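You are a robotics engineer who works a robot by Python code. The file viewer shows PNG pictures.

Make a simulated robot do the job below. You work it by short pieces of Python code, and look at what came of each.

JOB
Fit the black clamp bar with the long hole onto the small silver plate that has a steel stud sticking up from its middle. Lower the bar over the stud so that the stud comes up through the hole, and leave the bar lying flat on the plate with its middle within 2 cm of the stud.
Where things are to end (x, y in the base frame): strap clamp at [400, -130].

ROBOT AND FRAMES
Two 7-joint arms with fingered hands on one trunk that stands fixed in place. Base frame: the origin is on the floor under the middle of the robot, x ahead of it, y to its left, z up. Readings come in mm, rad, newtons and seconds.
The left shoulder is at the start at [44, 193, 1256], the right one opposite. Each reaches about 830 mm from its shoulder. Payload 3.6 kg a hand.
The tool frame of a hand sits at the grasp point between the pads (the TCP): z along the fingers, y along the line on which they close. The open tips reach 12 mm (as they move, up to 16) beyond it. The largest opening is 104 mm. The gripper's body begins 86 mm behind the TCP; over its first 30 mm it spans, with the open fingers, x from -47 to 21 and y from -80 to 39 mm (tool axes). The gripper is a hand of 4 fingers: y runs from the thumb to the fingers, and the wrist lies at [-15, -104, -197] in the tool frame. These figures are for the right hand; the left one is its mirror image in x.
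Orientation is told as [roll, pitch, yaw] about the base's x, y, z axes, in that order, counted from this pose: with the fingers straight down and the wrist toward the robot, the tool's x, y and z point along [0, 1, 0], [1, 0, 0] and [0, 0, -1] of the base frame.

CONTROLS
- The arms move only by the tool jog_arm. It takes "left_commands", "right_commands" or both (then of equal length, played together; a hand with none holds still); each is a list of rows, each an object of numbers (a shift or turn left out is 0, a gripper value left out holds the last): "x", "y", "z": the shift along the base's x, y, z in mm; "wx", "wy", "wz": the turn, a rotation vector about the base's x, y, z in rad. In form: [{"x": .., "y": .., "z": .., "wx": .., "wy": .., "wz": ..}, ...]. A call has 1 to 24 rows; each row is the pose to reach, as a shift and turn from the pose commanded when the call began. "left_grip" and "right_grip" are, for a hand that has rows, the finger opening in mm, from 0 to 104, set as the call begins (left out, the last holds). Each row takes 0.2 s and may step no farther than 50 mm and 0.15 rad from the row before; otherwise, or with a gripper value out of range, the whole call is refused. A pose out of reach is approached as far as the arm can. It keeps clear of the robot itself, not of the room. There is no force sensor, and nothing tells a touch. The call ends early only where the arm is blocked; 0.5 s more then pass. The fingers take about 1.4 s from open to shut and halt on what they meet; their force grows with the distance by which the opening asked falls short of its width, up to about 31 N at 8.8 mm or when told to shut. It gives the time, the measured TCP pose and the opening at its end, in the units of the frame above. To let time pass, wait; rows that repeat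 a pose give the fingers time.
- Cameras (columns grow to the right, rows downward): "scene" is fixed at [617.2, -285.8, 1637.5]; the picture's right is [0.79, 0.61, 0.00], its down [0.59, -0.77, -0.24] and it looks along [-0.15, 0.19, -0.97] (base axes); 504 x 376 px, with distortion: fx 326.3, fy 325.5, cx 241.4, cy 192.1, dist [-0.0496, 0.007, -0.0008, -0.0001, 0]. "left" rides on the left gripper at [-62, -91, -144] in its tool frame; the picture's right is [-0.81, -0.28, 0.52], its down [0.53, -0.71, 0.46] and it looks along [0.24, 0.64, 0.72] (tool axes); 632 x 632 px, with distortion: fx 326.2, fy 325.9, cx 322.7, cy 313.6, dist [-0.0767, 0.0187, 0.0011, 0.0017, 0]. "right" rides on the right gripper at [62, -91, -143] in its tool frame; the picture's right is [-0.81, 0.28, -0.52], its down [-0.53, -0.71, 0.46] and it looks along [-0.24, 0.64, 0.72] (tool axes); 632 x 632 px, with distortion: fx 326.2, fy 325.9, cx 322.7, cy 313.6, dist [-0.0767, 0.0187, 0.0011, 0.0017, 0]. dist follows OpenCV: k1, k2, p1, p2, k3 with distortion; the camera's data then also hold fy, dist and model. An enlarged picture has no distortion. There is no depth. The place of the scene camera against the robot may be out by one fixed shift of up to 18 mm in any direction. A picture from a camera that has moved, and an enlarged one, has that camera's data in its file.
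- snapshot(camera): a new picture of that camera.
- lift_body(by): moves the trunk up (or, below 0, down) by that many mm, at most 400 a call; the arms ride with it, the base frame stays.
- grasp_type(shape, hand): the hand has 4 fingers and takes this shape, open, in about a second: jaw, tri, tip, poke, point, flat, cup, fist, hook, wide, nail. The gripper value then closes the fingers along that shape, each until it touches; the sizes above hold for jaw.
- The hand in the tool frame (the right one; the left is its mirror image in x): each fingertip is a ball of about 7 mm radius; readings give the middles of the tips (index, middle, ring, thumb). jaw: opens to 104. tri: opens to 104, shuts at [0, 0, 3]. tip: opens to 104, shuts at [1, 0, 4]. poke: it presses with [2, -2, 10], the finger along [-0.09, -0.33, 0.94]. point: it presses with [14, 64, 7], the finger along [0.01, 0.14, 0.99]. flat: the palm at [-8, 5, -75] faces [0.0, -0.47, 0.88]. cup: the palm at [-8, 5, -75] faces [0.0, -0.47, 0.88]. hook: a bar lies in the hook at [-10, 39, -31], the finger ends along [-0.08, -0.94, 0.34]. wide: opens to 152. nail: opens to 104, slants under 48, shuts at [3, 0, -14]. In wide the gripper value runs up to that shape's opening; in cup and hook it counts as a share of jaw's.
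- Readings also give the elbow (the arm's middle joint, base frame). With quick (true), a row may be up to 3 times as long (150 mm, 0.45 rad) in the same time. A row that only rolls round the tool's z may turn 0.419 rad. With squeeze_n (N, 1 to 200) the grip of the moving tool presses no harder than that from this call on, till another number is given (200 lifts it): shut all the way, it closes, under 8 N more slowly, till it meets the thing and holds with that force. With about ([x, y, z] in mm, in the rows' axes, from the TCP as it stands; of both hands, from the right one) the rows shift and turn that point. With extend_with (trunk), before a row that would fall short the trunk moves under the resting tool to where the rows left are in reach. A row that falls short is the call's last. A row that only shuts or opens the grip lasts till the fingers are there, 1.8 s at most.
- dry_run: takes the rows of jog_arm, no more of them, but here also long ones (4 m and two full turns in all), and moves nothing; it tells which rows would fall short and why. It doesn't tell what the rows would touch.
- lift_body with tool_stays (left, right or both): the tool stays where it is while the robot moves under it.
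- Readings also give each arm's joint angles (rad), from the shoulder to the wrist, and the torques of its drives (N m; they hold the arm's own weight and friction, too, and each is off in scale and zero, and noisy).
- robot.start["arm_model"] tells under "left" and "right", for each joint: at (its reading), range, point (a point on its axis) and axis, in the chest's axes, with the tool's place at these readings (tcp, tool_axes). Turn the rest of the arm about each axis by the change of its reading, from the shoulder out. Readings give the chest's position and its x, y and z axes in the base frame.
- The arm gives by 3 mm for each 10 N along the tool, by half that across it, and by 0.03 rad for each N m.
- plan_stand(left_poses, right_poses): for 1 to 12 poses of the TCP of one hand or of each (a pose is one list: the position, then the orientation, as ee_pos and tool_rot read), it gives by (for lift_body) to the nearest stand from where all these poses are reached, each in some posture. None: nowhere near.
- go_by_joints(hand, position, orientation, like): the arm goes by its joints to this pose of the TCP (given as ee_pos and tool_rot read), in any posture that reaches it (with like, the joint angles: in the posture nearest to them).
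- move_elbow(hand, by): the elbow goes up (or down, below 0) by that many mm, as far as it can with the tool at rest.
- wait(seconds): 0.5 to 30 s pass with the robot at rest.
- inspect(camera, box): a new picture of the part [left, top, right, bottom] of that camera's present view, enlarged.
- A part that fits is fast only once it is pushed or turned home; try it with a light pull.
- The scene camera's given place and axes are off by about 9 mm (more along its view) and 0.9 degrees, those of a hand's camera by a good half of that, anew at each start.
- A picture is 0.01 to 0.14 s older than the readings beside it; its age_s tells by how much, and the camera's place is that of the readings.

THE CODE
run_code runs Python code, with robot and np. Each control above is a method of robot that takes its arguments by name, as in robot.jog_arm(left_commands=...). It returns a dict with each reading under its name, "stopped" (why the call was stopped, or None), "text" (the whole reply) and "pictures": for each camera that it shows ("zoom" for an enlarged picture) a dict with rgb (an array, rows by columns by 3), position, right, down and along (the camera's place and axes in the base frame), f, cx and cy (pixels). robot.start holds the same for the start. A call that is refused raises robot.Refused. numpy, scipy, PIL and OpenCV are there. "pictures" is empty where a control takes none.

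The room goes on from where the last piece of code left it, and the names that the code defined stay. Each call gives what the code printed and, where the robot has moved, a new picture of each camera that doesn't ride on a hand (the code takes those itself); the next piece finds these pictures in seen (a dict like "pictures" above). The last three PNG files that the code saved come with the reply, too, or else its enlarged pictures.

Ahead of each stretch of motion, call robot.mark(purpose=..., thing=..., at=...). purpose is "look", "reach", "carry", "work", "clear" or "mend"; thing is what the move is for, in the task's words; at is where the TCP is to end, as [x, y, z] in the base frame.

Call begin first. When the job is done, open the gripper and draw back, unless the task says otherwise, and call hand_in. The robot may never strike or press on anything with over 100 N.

Request:
begin()

```text
The code runs in /workdir/runs/start0.
clock: 0.0
left_ee_pos: [509.9, -17.6, 998.1]
left_tool_rot: [0.0, 0.0, 0.002]
left_gripper_width: 103.5
left_shape: jaw
left_fingertips: [[-6.1, 57.8, 2.8], [10.9, 58.2, 3.9], [28.0, 60.3, 0.1], [0.4, -58.9, 2.0]]
left_joint angles: [1.742, 0.374, -1.588, 1.817, 0.77, -1.468, 1.494]
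left_joint torques: [15.6, -0.47, 5.45, -0.25, -0.33, 0.11, -0.2]
left_elbow: [343.5, 279.1, 1209.0]
right_ee_pos: [288.0, -351.8, 955.8]
right_tool_rot: [0.0, -0.001, 0.0]
right_gripper_width: 104.0
right_shape: jaw
right_fingertips: [[6.1, 57.3, 2.8], [-11.3, 58.3, 4.6], [-28.1, 59.5, 0.2], [0.5, -59.0, 1.3]]
right_joint angles: [-0.538, 0.808, 0.719, 2.499, 0.852, -1.161, 0.34]
right_joint torques: [-0.44, 5.69, 5.04, 3.37, -0.22, 0.56, 0.04]
right_elbow: [-98.0, -432.1, 1108.5]
trunk travel left (down, up): [-481.0, 55.0]
chest position: [24.4, 0.2, 1262.1]
chest axes: [[0.9473, 0.0, -0.3204], [0.0, 1.0, 0.0], [0.3204, 0.0, 0.9473]]
at 0 s; pictures: scene
```

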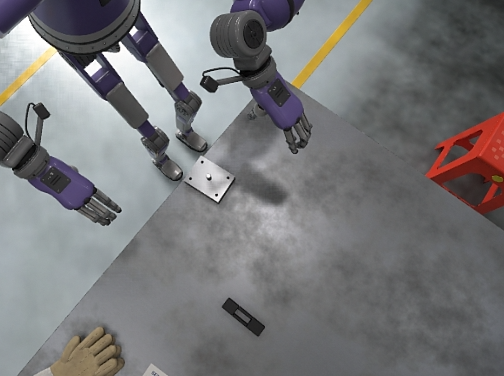

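```python
import numpy as np, cv2
from PIL import Image
print(robot.start.keys())
s=robot.start['pictures']['scene']
print({k:v for k,v in s.items() if k!='rgb'})
print(robot.start['arm_model'])
a=robot.inspect(camera='scene',box=[170,140,250,220])
za=a['pictures']['zoom']
print(a['text'])
b=robot.inspect(camera='scene',box=[204,276,284,356])
zb=b['pictures']['zoom']
print({k:v for k,v in za.items() if k!='rgb'}, za['rgb'].shape)
print({k:v for k,v in zb.items() if k!='rgb'})
Image.fromarray(za['rgb']).save('za.png');Image.fromarray(zb['rgb']).save('zb.png')
Image.fromarray(s['rgb']).resize((1512,1128),Image.BICUBIC).save('s.png')
```

```text
dict_keys(['stopped', 'text', 'clock', 'left_ee_pos', 'left_tool_rot', 'left_gripper_width', 'left_shape', 'left_fingertips', 'left_joint angles', 'left_joint torques', 'left_elbow', 'right_ee_pos', 'right_tool_rot', 'right_gripper_width', 'right_shape', 'right_fingertips', 'right_joint angles', 'right_joint torques', 'right_elbow', 'trunk travel left (down, up)', 'chest position', 'chest axes', 'pictures', 'arm_model'])
{'position': array([ 617.2, -285.8, 1637.5]), 'right': array([0.79  , 0.6131, 0.    ]), 'down': array([ 0.5947, -0.7663, -0.243 ]), 'along': array([-0.149 ,  0.1919, -0.97  ]), 'f': 326.3, 'cx': 241.4, 'cy': 192.1, 'fy': 325.5, 'dist': array([-0.0496,  0.007 , -0.0008, -0.0001,  0.    ]), 'model': 'radial', 'age_s': 0.051}
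{'left': {'at': [1.74219, 0.37298, -1.58842, 1.81602, 0.76917, -1.46835, 1.4947], 'range': [[-1.15192, 2.96706], [-0.40143, 2.56563], [-2.56563, 2.56563], [0.03491, 2.51327], [-2.86234, 2.86234], [-2.00713, 2.00713], [-3.00197, 3.00197]], 'point': [[20.0, 124.6, 0.0], [20.0, 192.6, 0.0], [105.9, 226.7, 14.9], [316.9, 279.1, 50.8], [357.2, 191.4, 56.1], [382.3, -2.8, 57.1], [427.7, -2.7, 26.0]], 'axis': [[0.0, -1.0, 0.0], [-0.1705, 0.0, 0.9854], [-0.9176, -0.3643, -0.1588], [0.1641, 0.0163, -0.9863], [-0.1283, 0.9917, -0.0049], [-0.5623, -0.0768, -0.8233], [-0.8257, -0.0009, 0.564]], 'slides': [False, False, False, False, False, False, False], 'tcp': [544.4, -17.6, -96.4], 'tool_axes': [[-0.0011, 1.0, -0.0001], [0.9474, 0.0011, 0.32], [0.32, 0.0003, -0.9474]]}, 'right': {'at': [-0.53756, 0.80791, 0.71873, 2.49984, 0.85224, -1.16099, 0.34086], 'range': [[-1.15192, 2.96706], [-0.40143, 2.56563], [-2.56563, 2.56563], [0.03491, 2.51327], [-2.86234, 2.86234], [-2.00713, 2.00713], [-3.00197, 3.00197]], 'point': [[20.0, -124.6, 0.0], [20.0, -192.6, 0.0], [-13.1, -260.3, -55.6], [-64.5, -431.4, -184.5], [25.4, -426.4, -149.2], [185.3, -366.3, -53.4], [230.7, -366.3, -84.4]], 'axis': [[0.0, -1.0, 0.0], [-0.8589, 0.0, 0.5121], [-0.3539, -0.7228, -0.5935], [-0.2869, -0.5201, 0.8045], [0.8163, 0.3067, 0.4894], [0.1885, -0.9424, 0.2762], [0.826, -0.0001, -0.5637]], 'slides': [False, False, False, False, False, False, False], 'tcp': [347.4, -351.3, -206.7], 'tool_axes': [[0.0, 1.0, -0.0001], [0.9473, 0.0, 0.3204], [0.3204, -0.0001, -0.9473]]}}
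4.68 times; it has an f, cx and cy of its own
{'position': array([ 617.2, -285.8, 1637.5]), 'right': array([0.79  , 0.6131, 0.    ]), 'down': array([ 0.5947, -0.7663, -0.243 ]), 'along': array([-0.149 ,  0.1919, -0.97  ]), 'f': 1526.9, 'cx': 399.3, 'cy': 245.1, 'age_s': 0.051} (376, 504, 3)
{'position': array([ 617.2, -285.8, 1637.5]), 'right': array([0.79  , 0.6131, 0.    ]), 'down': array([ 0.5947, -0.7663, -0.243 ]), 'along': array([-0.149 ,  0.1919, -0.97  ]), 'f': 1492.9, 'cx': 239.7, 'cy': -386.5, 'age_s': 0.051}
at 0 s; pictures: za.png, zb.png, s.png
```

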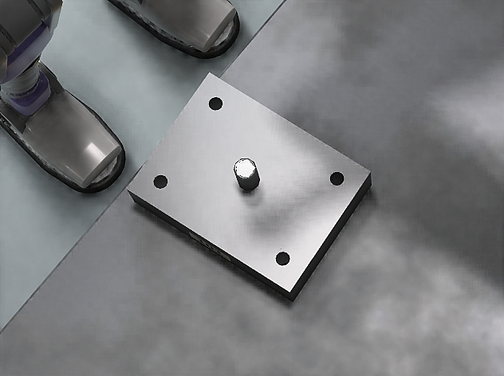

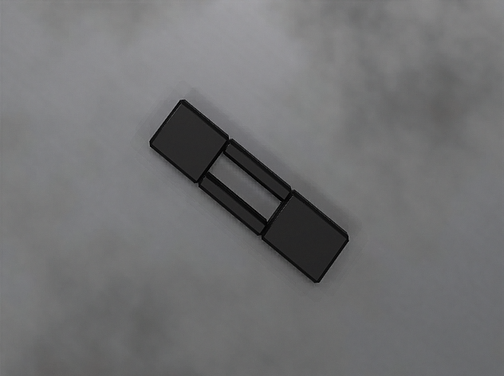

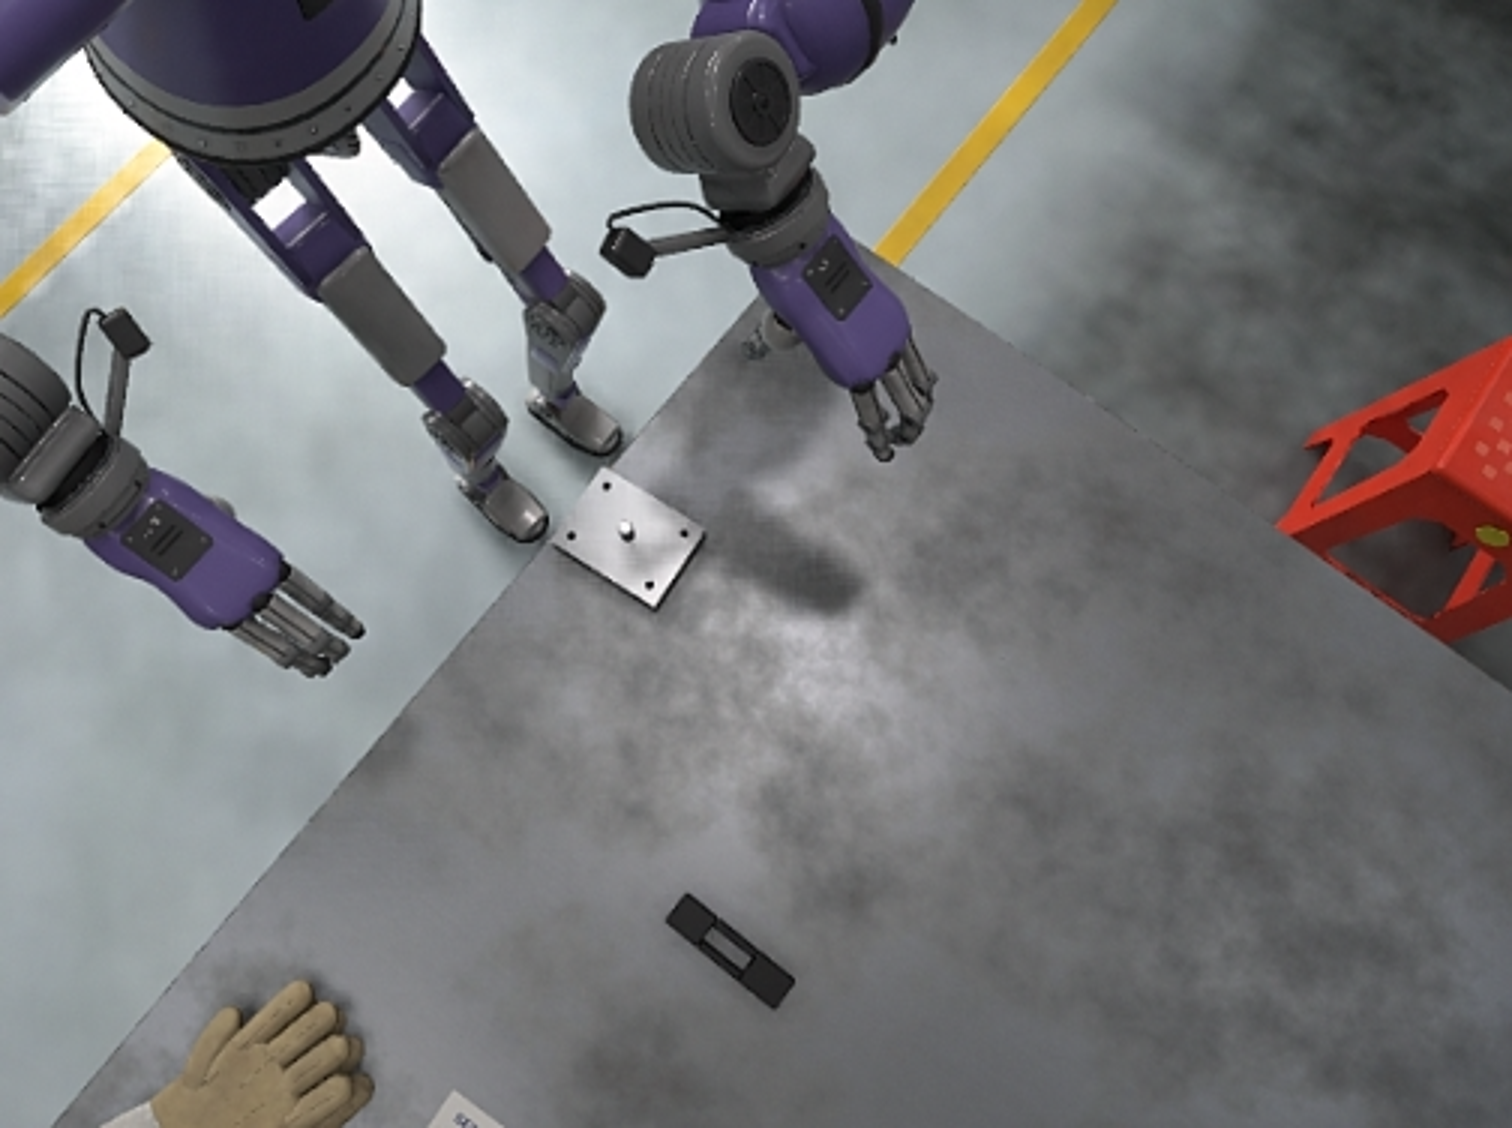

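```python
L0=robot.snapshot(camera='left')['pictures']['left']
R0=robot.snapshot(camera='right')['pictures']['right']
for p in (L0,R0): print({k:v for k,v in p.items() if k!='rgb'})
Image.fromarray(L0['rgb']).resize((1264,1264),Image.BICUBIC).save('l.png');Image.fromarray(R0['rgb']).resize((1264,1264),Image.BICUBIC).save('r.png')
```

```text
{'position': array([ 419.2,  -80.2, 1140.6]), 'right': array([-0.2743, -0.8098, -0.5186]), 'down': array([-0.7138,  0.5329, -0.4545]), 'along': array([ 0.6443,  0.2456, -0.7243]), 'f': 326.2, 'cx': 322.7, 'cy': 313.6, 'fy': 325.9, 'dist': array([-0.0767,  0.0187,  0.0011,  0.0017,  0.    ]), 'model': 'radial', 'age_s': 0.04}
{'position': array([ 198. , -289.9, 1097.4]), 'right': array([ 0.2756, -0.8098,  0.518 ]), 'down': array([-0.7124, -0.5338, -0.4555]), 'along': array([ 0.6454, -0.2435, -0.7239]), 'f': 326.2, 'cx': 322.7, 'cy': 313.6, 'fy': 325.9, 'dist': array([-0.0767,  0.0187,  0.0011,  0.0017,  0.    ]), 'model': 'radial', 'age_s': 0.021}
at 0 s; pictures: l.png, r.png
```

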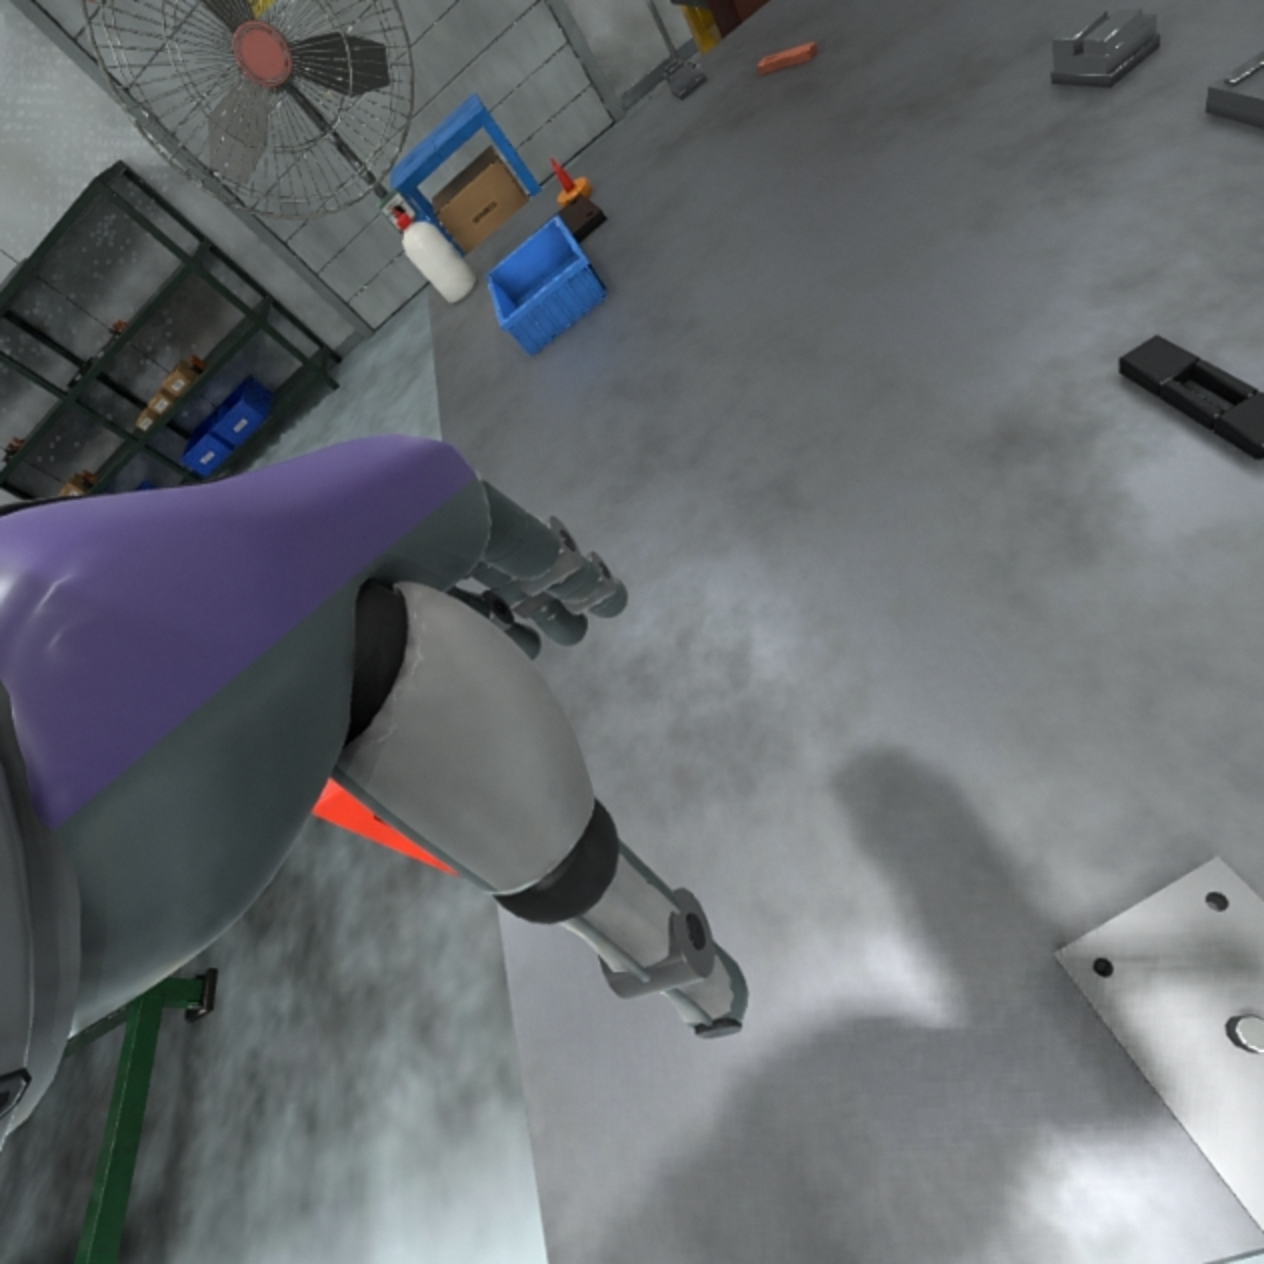

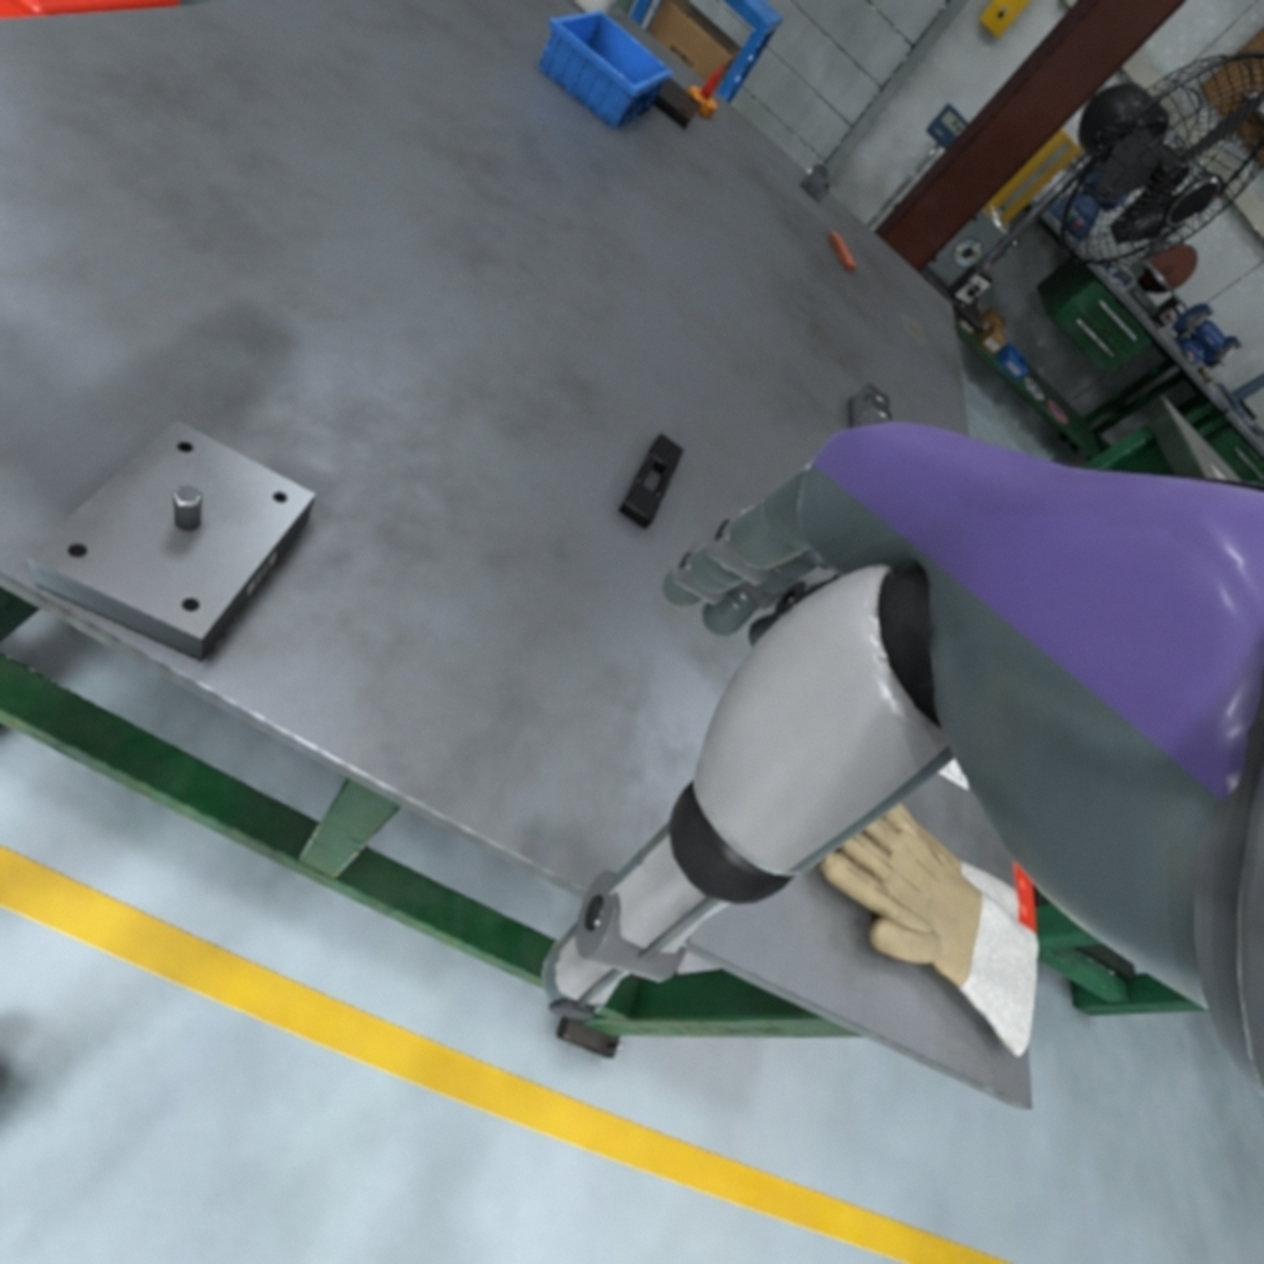

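```python
def zoom(cam,box,name,scale=1):
    z=robot.inspect(camera=cam,box=box)['pictures']['zoom']
    im=Image.fromarray(z['rgb'])
    if scale!=1: im=im.resize((im.width*scale,im.height*scale),Image.BICUBIC)
    im.save(name)
    print(name,z['rgb'].shape,z['f'],z['cx'],z['cy'])
    return z
zRp=zoom('right',[0,190,170,360],'zRp.png')
zRb=zoom('right',[275,190,380,295],'zRb.png')
zLb=zoom('left',[527,145,632,250],'zLb.png')
```

```text
zRp.png (632, 632, 3) 1067.5 1141.9 454.3
zRb.png (632, 632, 3) 1928.3 287.7 742.1
zLb.png (632, 632, 3) 1710.6 -1102.6 963.9
at 0 s; pictures: zRp.png, zRb.png, zLb.png
```

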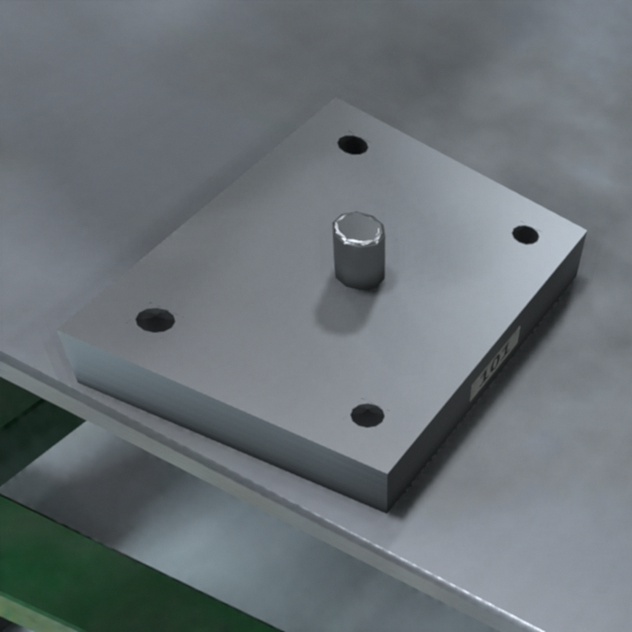

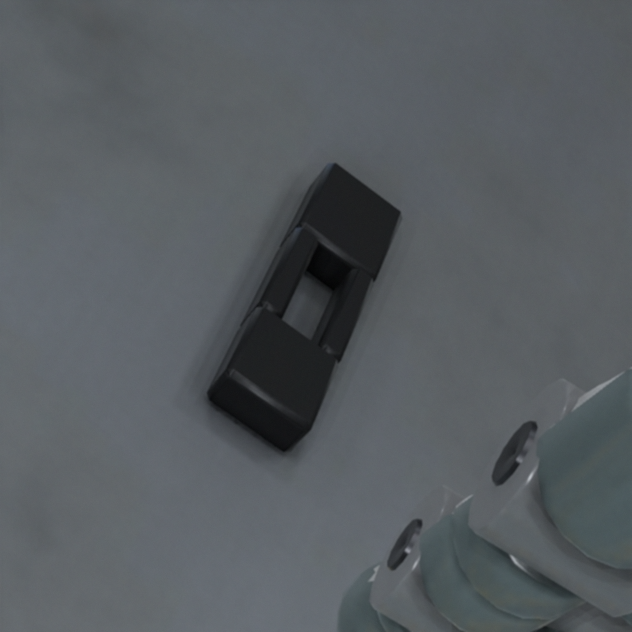

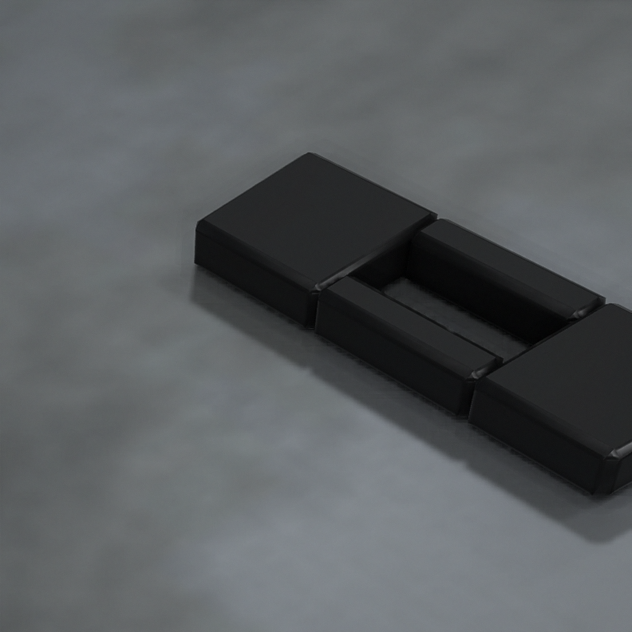

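```python
zLp=zoom('left',[492,410,632,550],'zLp.png')
zSp=zoom('scene',[168,145,252,208],'zSp.png',2)
zSb=zoom('scene',[202,285,286,348],'zSb.png',2)
```

```text
zLp.png (632, 632, 3) 1300.5 -690.6 -387.0
zSp.png (376, 504, 3) 1939.8 439.3 281.3
zSb.png (376, 504, 3) 1892.7 236.7 -542.7
at 0 s; pictures: zLp.png, zSp.png, zSb.png
```

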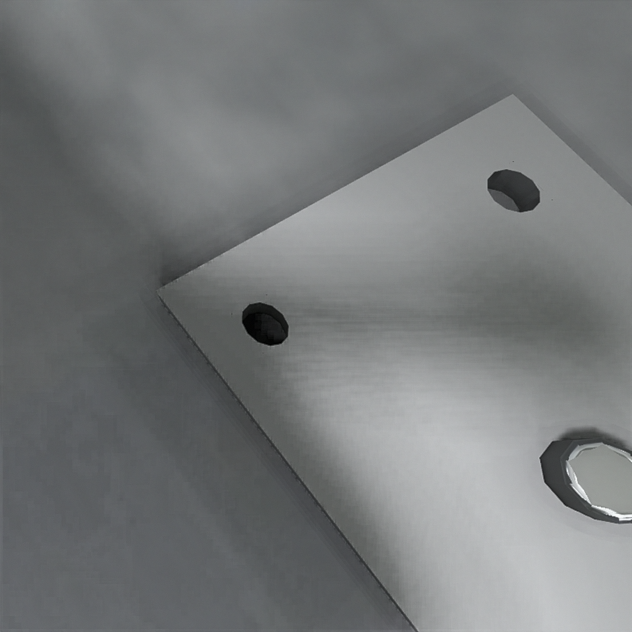

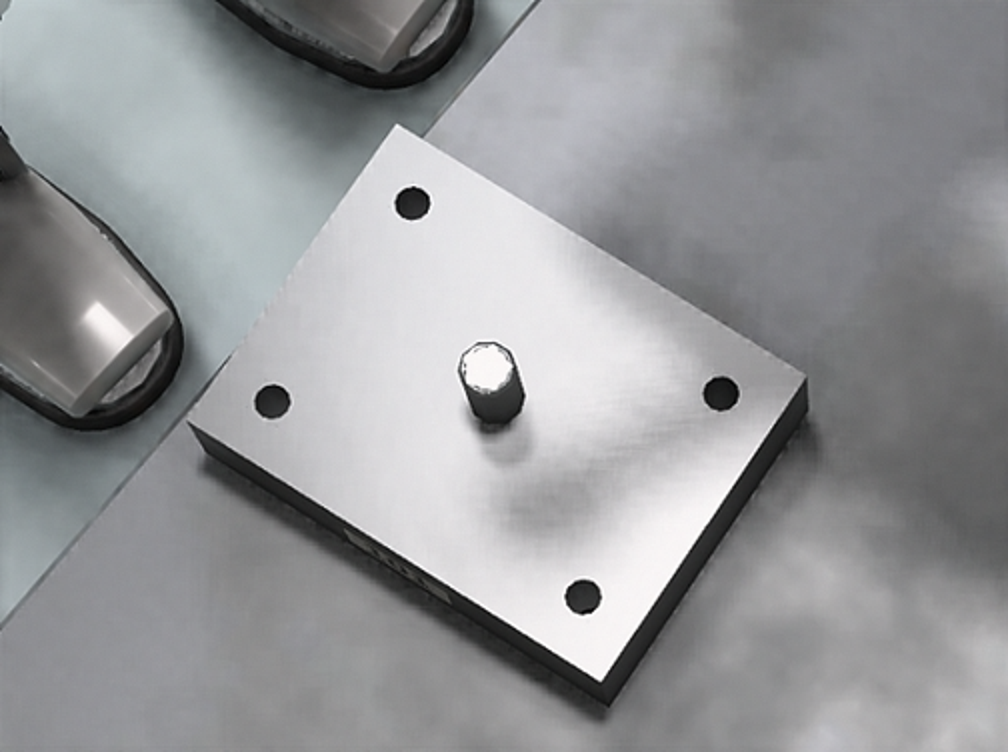

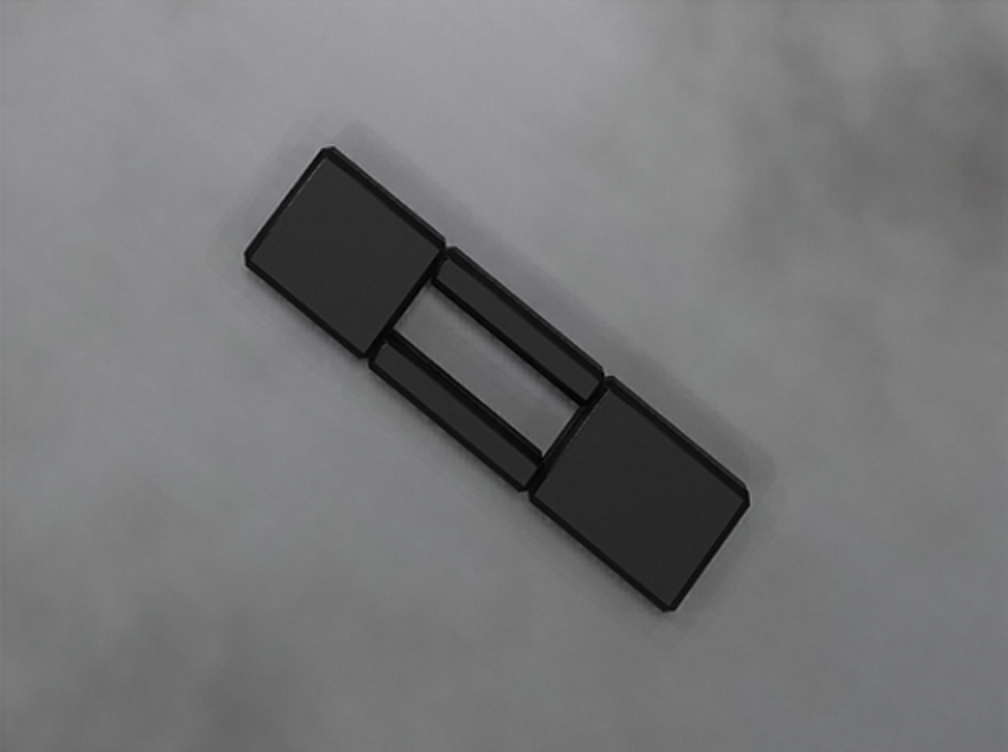

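```python
def ray(p,u,v,scale=1):
    if scale!=1: u=(u+0.5)/scale-0.5; v=(v+0.5)/scale-0.5
    if 'dist' in p:
        K=np.array([[p['f'],0,p['cx']],[0,p['fy'],p['cy']],[0,0,1]])
        x,y=cv2.undistortPoints(np.array([[[u,v]]],float),K,np.array(p['dist']))[0,0]
    else:
        x=(u-p['cx'])/p['f']; y=(v-p['cy'])/p.get('fy',p['f'])
    d=x*np.array(p['right'])+y*np.array(p['down'])+np.array(p['along'])
    return np.array(p['position'],float),d/np.linalg.norm(d)
def tri(rays):
    A=np.zeros((3,3));b=np.zeros(3)
    for o,d in rays:
        M=np.eye(3)-np.outer(d,d);A+=M;b+=M@o
    X=np.linalg.solve(A,b)
    return X,[round(float(np.linalg.norm(np.cross(X-o,d))),1) for o,d in rays]
def onz(r,z):
    o,d=r; return o+d*(z-o[2])/d[2]
def proj(p,X):
    v=np.array(X,float)-p['position']
    c=np.array([v@p['right'],v@p['down'],v@p['along']])
    if 'dist' in p:
        K=np.array([[p['f'],0,p['cx']],[0,p['fy'],p['cy']],[0,0,1]])
        return cv2.projectPoints(c[None],np.zeros(3),np.zeros(3),K,np.array(p['dist']))[0][0,0]
    return np.array([p['cx']+p['f']*c[0]/c[2],p['cy']+p['f']*c[1]/c[2]])
np.set_printoptions(precision=1,suppress=True)
pts={
'hole far-left':[ray(zSp,721,393,2),ray(zRp,352.5,145),ray(zLp,265.5,324)],
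'hole far-right':[ray(zSp,583,596,2),ray(zRp,525.5,235),ray(zLp,514,190.5)],
'hole near-left':[ray(zSp,412.5,203,2),ray(zRp,155,320)],
'hole near-right':[ray(zSp,272,401,2),ray(zRp,367.5,415)],
'c far-left':[ray(zSp,806,378,2),ray(zRp,336,97),ray(zLp,158,292)],
'c far-right':[ray(zSp,603,682,2),ray(zRp,587,232),ray(zLp,513,94)],
'c near-left':[ray(zSp,397,124,2),ray(zRp,58,332)],
'c near-right':[ray(zSp,188,422,2),ray(zRp,388,473)],
'c near-right bot':[ray(zSp,205,453,2),ray(zRp,387,512)],
'c far-right bot':[ray(zSp,609,707,2),ray(zRp,577,274)],
'stud top':[ray(zSp,488,369,2),ray(zRp,358,227),ray(zLp,609,479)],
'bar far-left':[ray(zSb,747,497,2),ray(zRb,334,164),ray(zLb,199,224)],
'bar far-right':[ray(zSb,669,608,2),ray(zRb,400,212),ray(zLb,309,154)],
'bar near-left':[ray(zSb,328,150,2),ray(zRb,228,372),ray(zLb,612,456)],
'bar near-right':[ray(zSb,247,258,2),ray(zRb,308,423)],
}
for k,r in pts.items():
    print(k,*tri(r), '| hands only' ,tri(r[1:]) if len(r)>2 else '')
```

```text
hole far-left [ 430.5 -100.9  746.5] [5.8, 5.2, 5.4] | hands only (array([436.4, -99.4, 736.3]), [2.3, 2.3])
hole far-right [ 435.7 -159.3  746.7] [5.6, 4.7, 5.7] | hands only (array([ 441.7, -158.9,  736.8]), [2.3, 2.3])
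hole near-left [ 340.5 -113.9  754.7] [4.7, 4.7] | hands only 
hole near-right [ 345.6 -172.   757.2] [3.7, 3.7] | hands only 
c far-left [443.8 -85.3 746.5] [5.3, 5.0, 5.1] | hands only (array([449.6, -83.4, 736.7]), [2.4, 2.4])
c far-right [ 451.8 -172.5  745.7] [5.1, 4.5, 5.5] | hands only (array([ 457.9, -172.4,  736.1]), [2.2, 2.2])
c near-left [ 324.9 -100.8  753.7] [5.2, 5.2] | hands only 
c near-right [ 333.1 -187.8  757.6] [3.3, 3.3] | hands only 
c near-right bot [ 332.8 -188.1  731.2] [3.2, 3.2] | hands only 
c far-right bot [ 448.3 -175.9  725.2] [2.7, 2.7] | hands only 
stud top [ 389.8 -134.2  770.3] [6.3, 4.9, 5.7] | hands only (array([ 394.9, -133.2,  761.2]), [2.3, 2.3])
bar far-left [ 752.6 -354.6  727. ] [3.6, 2.2, 4.5] | hands only (array([ 759. , -355.3,  722.4]), [2.4, 2.4])
bar far-right [ 752.6 -382.9  727.3] [4.2, 1.9, 4.4] | hands only (array([ 757.3, -382.6,  724.3]), [2.3, 2.3])
bar near-left [ 633.1 -353.9  728.7] [4.2, 1.8, 4.9] | hands only (array([ 639.7, -355. ,  722.9]), [2.0, 2.0])
bar near-right [ 629.9 -383.9  734.9] [1.7, 1.7] | hands only
at 0 s; pictures: none, as the robot has not moved
```

```python
for yaw in (1.57,-1.57):
    for poses in ([[695,-369,722,0,0,yaw]],[[695,-369,722,0,0,yaw],[695,-369,800,0,0,yaw],[395,-133,745,0,0,yaw],[395,-133,800,0,0,yaw]]):
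        try:
            r=robot.plan_stand(right_poses=poses); print(yaw,len(poses),r['text'])
        except Exception as e: print('ERR',e)
cur=np.array(robot.start['right_ee_pos'])
def row(d,w=(0,0,0)): return dict(x=float(d[0]),y=float(d[1]),z=float(d[2]),wx=float(w[0]),wy=float(w[1]),wz=float(w[2]))
r=robot.dry_run(right_commands=[row(np.array([500,-360,880])-cur,(0,0,0.8)),row(np.array([695,-369,800])-cur,(0,0,1.57)),row(np.array([695,-369,722])-cur,(0,0,1.57))])
print(r['text'])
```

```text
1.57 1 by: None
1.57 4 by: None
-1.57 1 by: -400.0
-1.57 4 by: -300.0
right hand would fall short: row 2, 3 (row 2: the arm is stretched; short by 132.0 mm and 0.471 rad; no clear posture reaches the last pose from here; with extend_with the robot looks for a place from which the rows are in reach)
right fingertips at the last pose, as now bent (base frame): [[689.0, -311.0, 719.0], [706.0, -310.0, 718.0], [723.0, -310.0, 722.0], [695.0, -428.0, 720.0]]
at 0 s; pictures: scene
```

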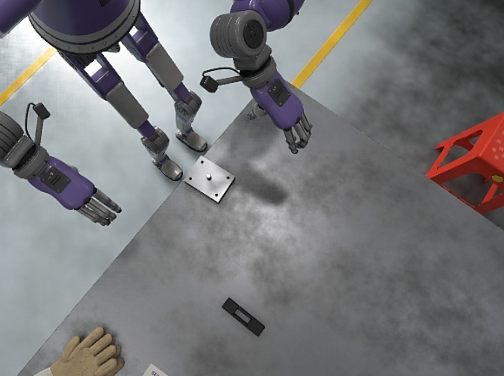

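```python
from scipy.spatial.transform import Rotation as Rot
R00=np.array([[0,1,0],[1,0,0],[0,0,-1]],float).T
def Rt(rpy): return Rot.from_euler('xyz',rpy).as_matrix()@R00
def rpy_of(R): return Rot.from_matrix(R@R00.T).as_euler('xyz')
def ps(poses,hand='right'):
    try: return robot.plan_stand(**{hand+'_poses':[list(map(float,p)) for p in poses]})['text']
    except Exception as e: return 'ERR '+str(e)
for yaw in (90,-90,0):
    for tilt in (0,10,20,30):
        R=Rot.from_euler('y',-tilt,degrees=True).as_matrix()@Rt([0,0,np.radians(yaw)])
        print(yaw,tilt,[ (x,ps([[x,-369,722,*rpy_of(R)]])) for x in (650,675,695)])
for yaw in (-90,-60,-30,0,30,60,90):
    print('plate',yaw,ps([[395,-133,745,0,0,np.radians(yaw)]]), ps([[395,-133,745,0,0,np.radians(yaw)],[695,-369,722,0,0,-1.57]]))
```

```text
90 0 [(650, 'by: None'), (675, 'by: None'), (695, 'by: None')]
90 10 [(650, 'by: -400.0'), (675, 'by: None'), (695, 'by: None')]
90 20 [(650, 'by: -400.0'), (675, 'by: -400.0'), (695, 'by: None')]
90 30 [(650, 'by: -400.0'), (675, 'by: -400.0'), (695, 'by: -400.0')]
-90 0 [(650, 'by: -400.0'), (675, 'by: -400.0'), (695, 'by: -400.0')]
-90 10 [(650, 'by: -400.0'), (675, 'by: -400.0'), (695, 'by: -400.0')]
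-90 20 [(650, 'by: -300.0'), (675, 'by: -400.0'), (695, 'by: -400.0')]
-90 30 [(650, 'by: -200.0'), (675, 'by: -300.0'), (695, 'by: -300.0')]
0 0 [(650, 'by: -300.0'), (675, 'by: -400.0'), (695, 'by: -400.0')]
0 10 [(650, 'by: -300.0'), (675, 'by: -300.0'), (695, 'by: -300.0')]
0 20 [(650, 'by: -200.0'), (675, 'by: -300.0'), (695, 'by: -300.0')]
0 30 [(650, 'by: -200.0'), (675, 'by: -300.0'), (695, 'by: -300.0')]
plate -90 by: 0.0 by: -300.0
plate -60 by: 0.0 by: -300.0
plate -30 by: 0.0 by: None
plate 0 by: 0.0 by: None
plate 30 by: 0.0 by: None
plate 60 by: 0.0 by: -300.0
plate 90 by: 0.0 by: -400.0
at 0 s; pictures: scene
```

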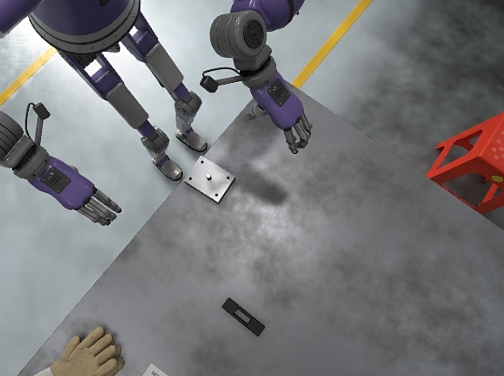

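```python
from scipy.optimize import least_squares
AM=robot.start['arm_model']
def fk(q,hand,chest_p,chest_ax):
    m=AM[hand]; P=[np.array(p,float) for p in m['point']]; A=[np.array(a,float) for a in m['axis']]
    R=np.eye(3); t=np.zeros(3); pts=[]
    for i in range(7):
        pts.append(R@P[i]+t)
        Ri=Rot.from_rotvec(A[i]/np.linalg.norm(A[i])*(q[i]-m['at'][i])).as_matrix()
        t=t+R@(P[i]-Ri@P[i]); R=R@Ri
    C=np.array(chest_ax).T
    return chest_p+C@(R@np.array(m['tcp'])+t), C@R@np.array(m['tool_axes']).T, [chest_p+C@p for p in pts]
st=robot.start
p,R,pts_=fk(st['right_joint angles'],'right',np.array(st['chest position']),st['chest axes'])
print(p,np.array(pts_))
def smooth_rows(p0,R0,way,n,ease=True):
    # way: list of (pos,R); a smooth curve through them, sampled in n rows
    from scipy.interpolate import PchipInterpolator
    P=np.array([p0]+[w[0] for w in way],float)
    W=np.array([np.zeros(3)]+[Rot.from_matrix(w[1]@R0.T).as_rotvec() for w in way])
    d=np.maximum(np.linalg.norm(np.diff(P,axis=0),axis=1)/50,np.linalg.norm(np.diff(W,axis=0),axis=1)/0.15)
    s=np.r_[0,np.cumsum(d)];s/=s[-1]
    f=PchipInterpolator(s,np.c_[P-P[0],W])
    t=np.arange(1,n+1)/n
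    if ease: t=0.45*t+0.55*(3*t**2-2*t**3)
    V=f(t)
    D=np.diff(np.r_[np.zeros((1,6)),V],axis=0)
    print('max step %.1f mm %.3f rad'%(np.linalg.norm(D[:,:3],axis=1).max(),np.linalg.norm(D[:,3:],axis=1).max()))
    return [row(v[:3],v[3:]) for v in V]
cmdP=np.array(st['right_ee_pos'],float); cmdR=Rt(st['right_tool_rot'])
for tgt in ([600,-369,900],[580,-369,880],[620,-369,920]):
    rows=smooth_rows(cmdP,cmdR,[(tgt,Rt([0,0,-np.pi/2]))],15)
    print(tgt,robot.dry_run(right_commands=rows)['text'])
for u,v in ((860,243),(1512,690),(55,1128),(300,830)):
    print(onz(ray(s,u,v,3),712))
```

```text
[ 287.2 -351.5  954.8] [[  43.3 -124.4 1255.7]
 [  43.3 -192.4 1255.7]
 [  -5.8 -260.1 1213.7]
 [ -95.9 -431.2 1108.1]
 [   0.6 -426.3 1112.6]
 [ 182.9 -366.3 1152. ]
 [ 215.9 -366.4 1108.1]]
max step 27.0 mm 0.133 rad
[600, -369, 900] every row is in reach
right fingertips at the last pose, as now bent (base frame): [[606.0, -427.0, 897.0], [589.0, -428.0, 896.0], [572.0, -428.0, 900.0], [600.0, -310.0, 898.0]]
max step 25.7 mm 0.133 rad
[580, -369, 880] every row is in reach
right fingertips at the last pose, as now bent (base frame): [[586.0, -427.0, 877.0], [569.0, -428.0, 876.0], [552.0, -428.0, 880.0], [580.0, -310.0, 878.0]]
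max step 28.4 mm 0.133 rad
[620, -369, 920] every row is in reach
right fingertips at the last pose, as now bent (base frame): [[626.0, -427.0, 917.0], [609.0, -428.0, 916.0], [592.0, -428.0, 920.0], [620.0, -310.0, 918.0]]
[362.1 278.8 712. ]
[1152.7  278.4  712. ]
[ 316.  -863.2  712. ]
[ 312.3 -535.5  712. ]
at 0 s; pictures: scene
```

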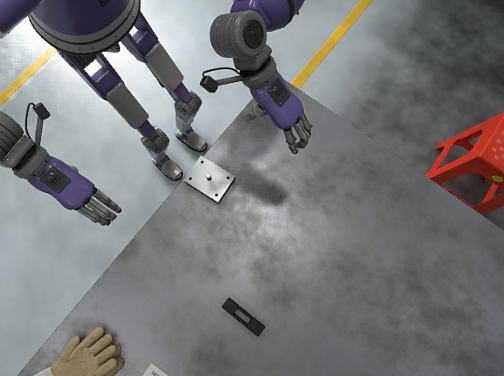

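```python
zRs=zoom('right',[50,210,140,300],'zRs.png')
zLs=zoom('left',[560,470,632,560],'zLs.png')
zRf=zoom('right',[320,250,425,355],'zRf.png')
zRt=zoom('right',[240,420,345,525],'zRt.png')
st0=robot.start
robot.mark(purpose='reach',thing='black clamp bar',at=[695,-369,726])
tgt=np.array([600,-369,900.]);Rg=Rt([0,0,-np.pi/2])
rows=smooth_rows(cmdP,cmdR,[(tgt,Rg)],15)
r=robot.jog_arm(right_commands=rows,right_grip=60)
print(r['text']); st1=r
cmdP=tgt;cmdR=Rg
R1=robot.snapshot(camera='right')['pictures']['right']
Image.fromarray(R1['rgb']).resize((1264,1264),Image.BICUBIC).save('r.png')
```

```text
zRs.png (632, 632, 3) 2014.8 1791.3 700.4
zLs.png (632, 632, 3) 2043.6 -1502.8 -1027.7
zRf.png (632, 632, 3) 1944.7 16.3 383.2
zRt.png (632, 632, 3) 1845.9 494.8 -607.1
max step 27.0 mm 0.133 rad
clock: 3.5
left_ee_pos: [509.8, -17.7, 998.1]
left_tool_rot: [0.0, 0.0, 0.002]
left_gripper_width: 103.5
left_shape: jaw
left_fingertips: [[-6.1, 57.8, 2.8], [10.9, 58.2, 3.9], [28.0, 60.3, 0.1], [0.4, -58.9, 2.0]]
left_joint angles: [1.742, 0.374, -1.588, 1.817, 0.77, -1.468, 1.494]
left_joint torques: [15.45, -0.31, 5.46, -0.25, -0.31, 0.14, -0.2]
left_elbow: [343.5, 279.1, 1209.0]
right_ee_pos: [599.4, -368.9, 899.5]
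right_tool_rot: [-0.006, 0.0, -1.569]
right_gripper_width: 58.9
right_shape: jaw
right_fingertips: [[6.1, 36.6, 3.7], [-11.2, 36.2, 2.6], [-26.9, 38.1, -0.2], [-0.9, -37.9, 3.5]]
right_joint angles: [1.218, 0.29, -0.36, 0.871, -0.19, -1.716, 1.552]
right_joint torques: [16.72, 2.67, 1.63, 5.35, -0.82, -0.09, 0.08]
right_elbow: [294.6, -274.5, 1088.8]
right joints allow a turn about the tool's z of: [0.175, -2.443]
trunk travel left (down, up): [-481.0, 55.0]
chest position: [24.4, 0.2, 1262.1]
chest axes: [[0.9473, 0.0, -0.3204], [0.0, 1.0, 0.0], [0.3204, 0.0, 0.9473]]
at 4 s; pictures: scene, zRf.png, zRt.png, r.png
```

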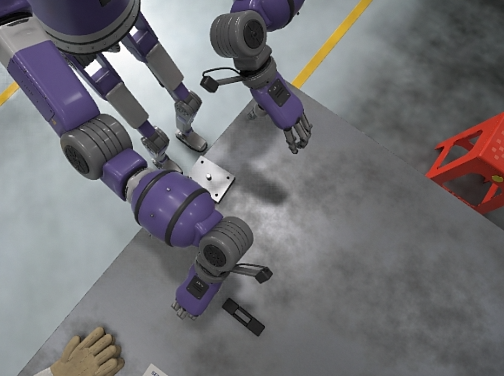

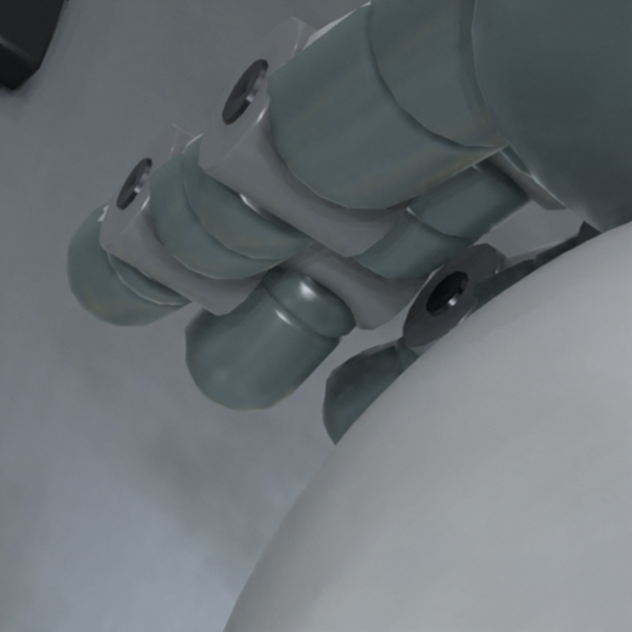

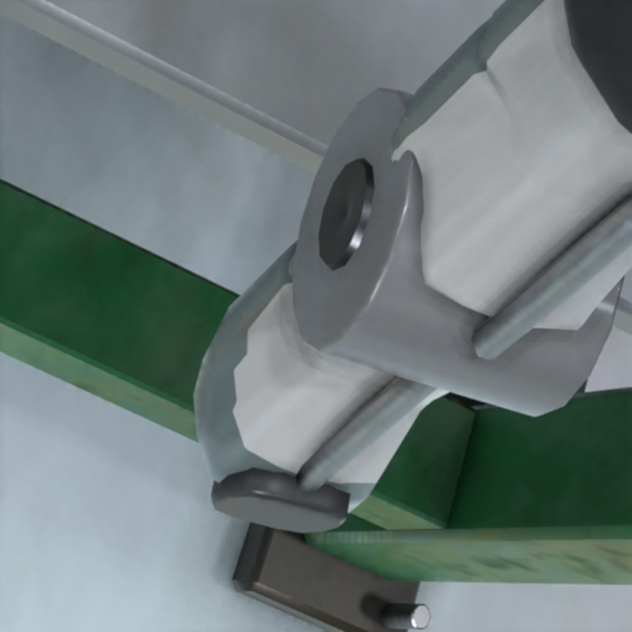

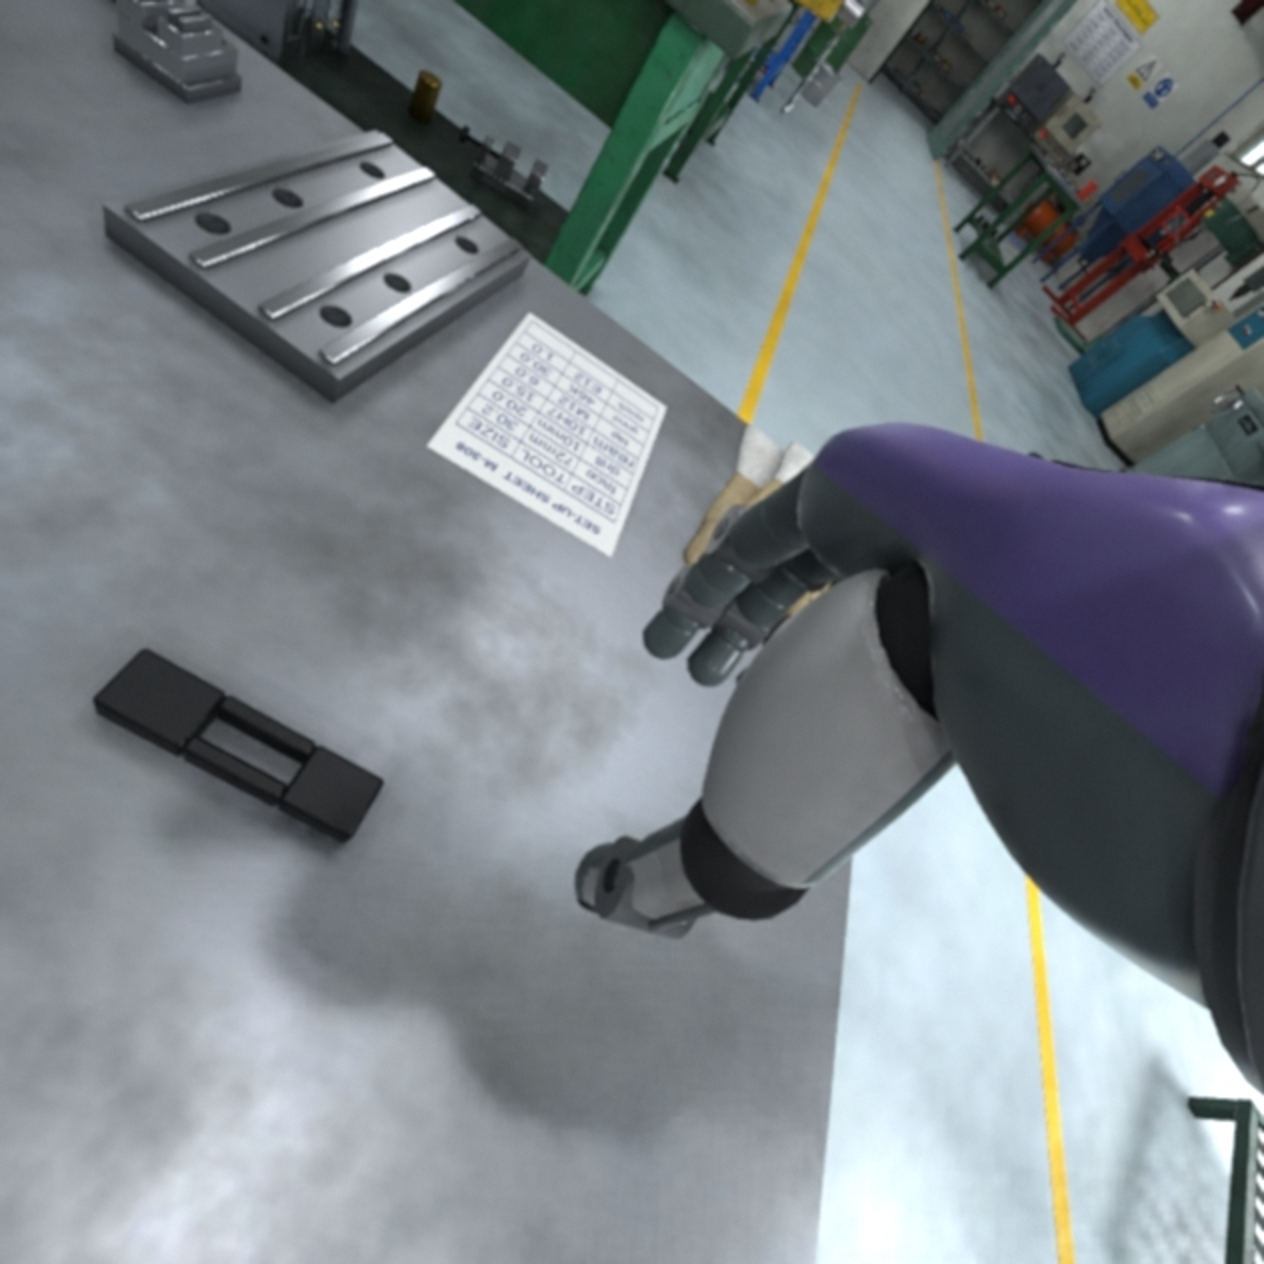

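```python
zR1b=zoom('right',[40,290,200,450],'zR1b.png',2)
im=zR1b['rgb'].astype(float); Image.fromarray((255*(im/255)**0.55).astype(np.uint8)).resize((1264,1264),Image.BICUBIC).save('zR1b.png')
for nm,z,sc in (('zSb',zSb,3),('zLb',zLb,2)):
    im=z['rgb'].astype(float); I=Image.fromarray((255*(im/255)**0.55).astype(np.uint8)); I.resize((I.width*sc,I.height*sc),Image.BICUBIC).save(nm+'.png')
```

```text
zR1b.png (632, 632, 3) 1159.5 1074.1 102.8
at 4 s; pictures: zR1b.png, zSb.png, zLb.png
```

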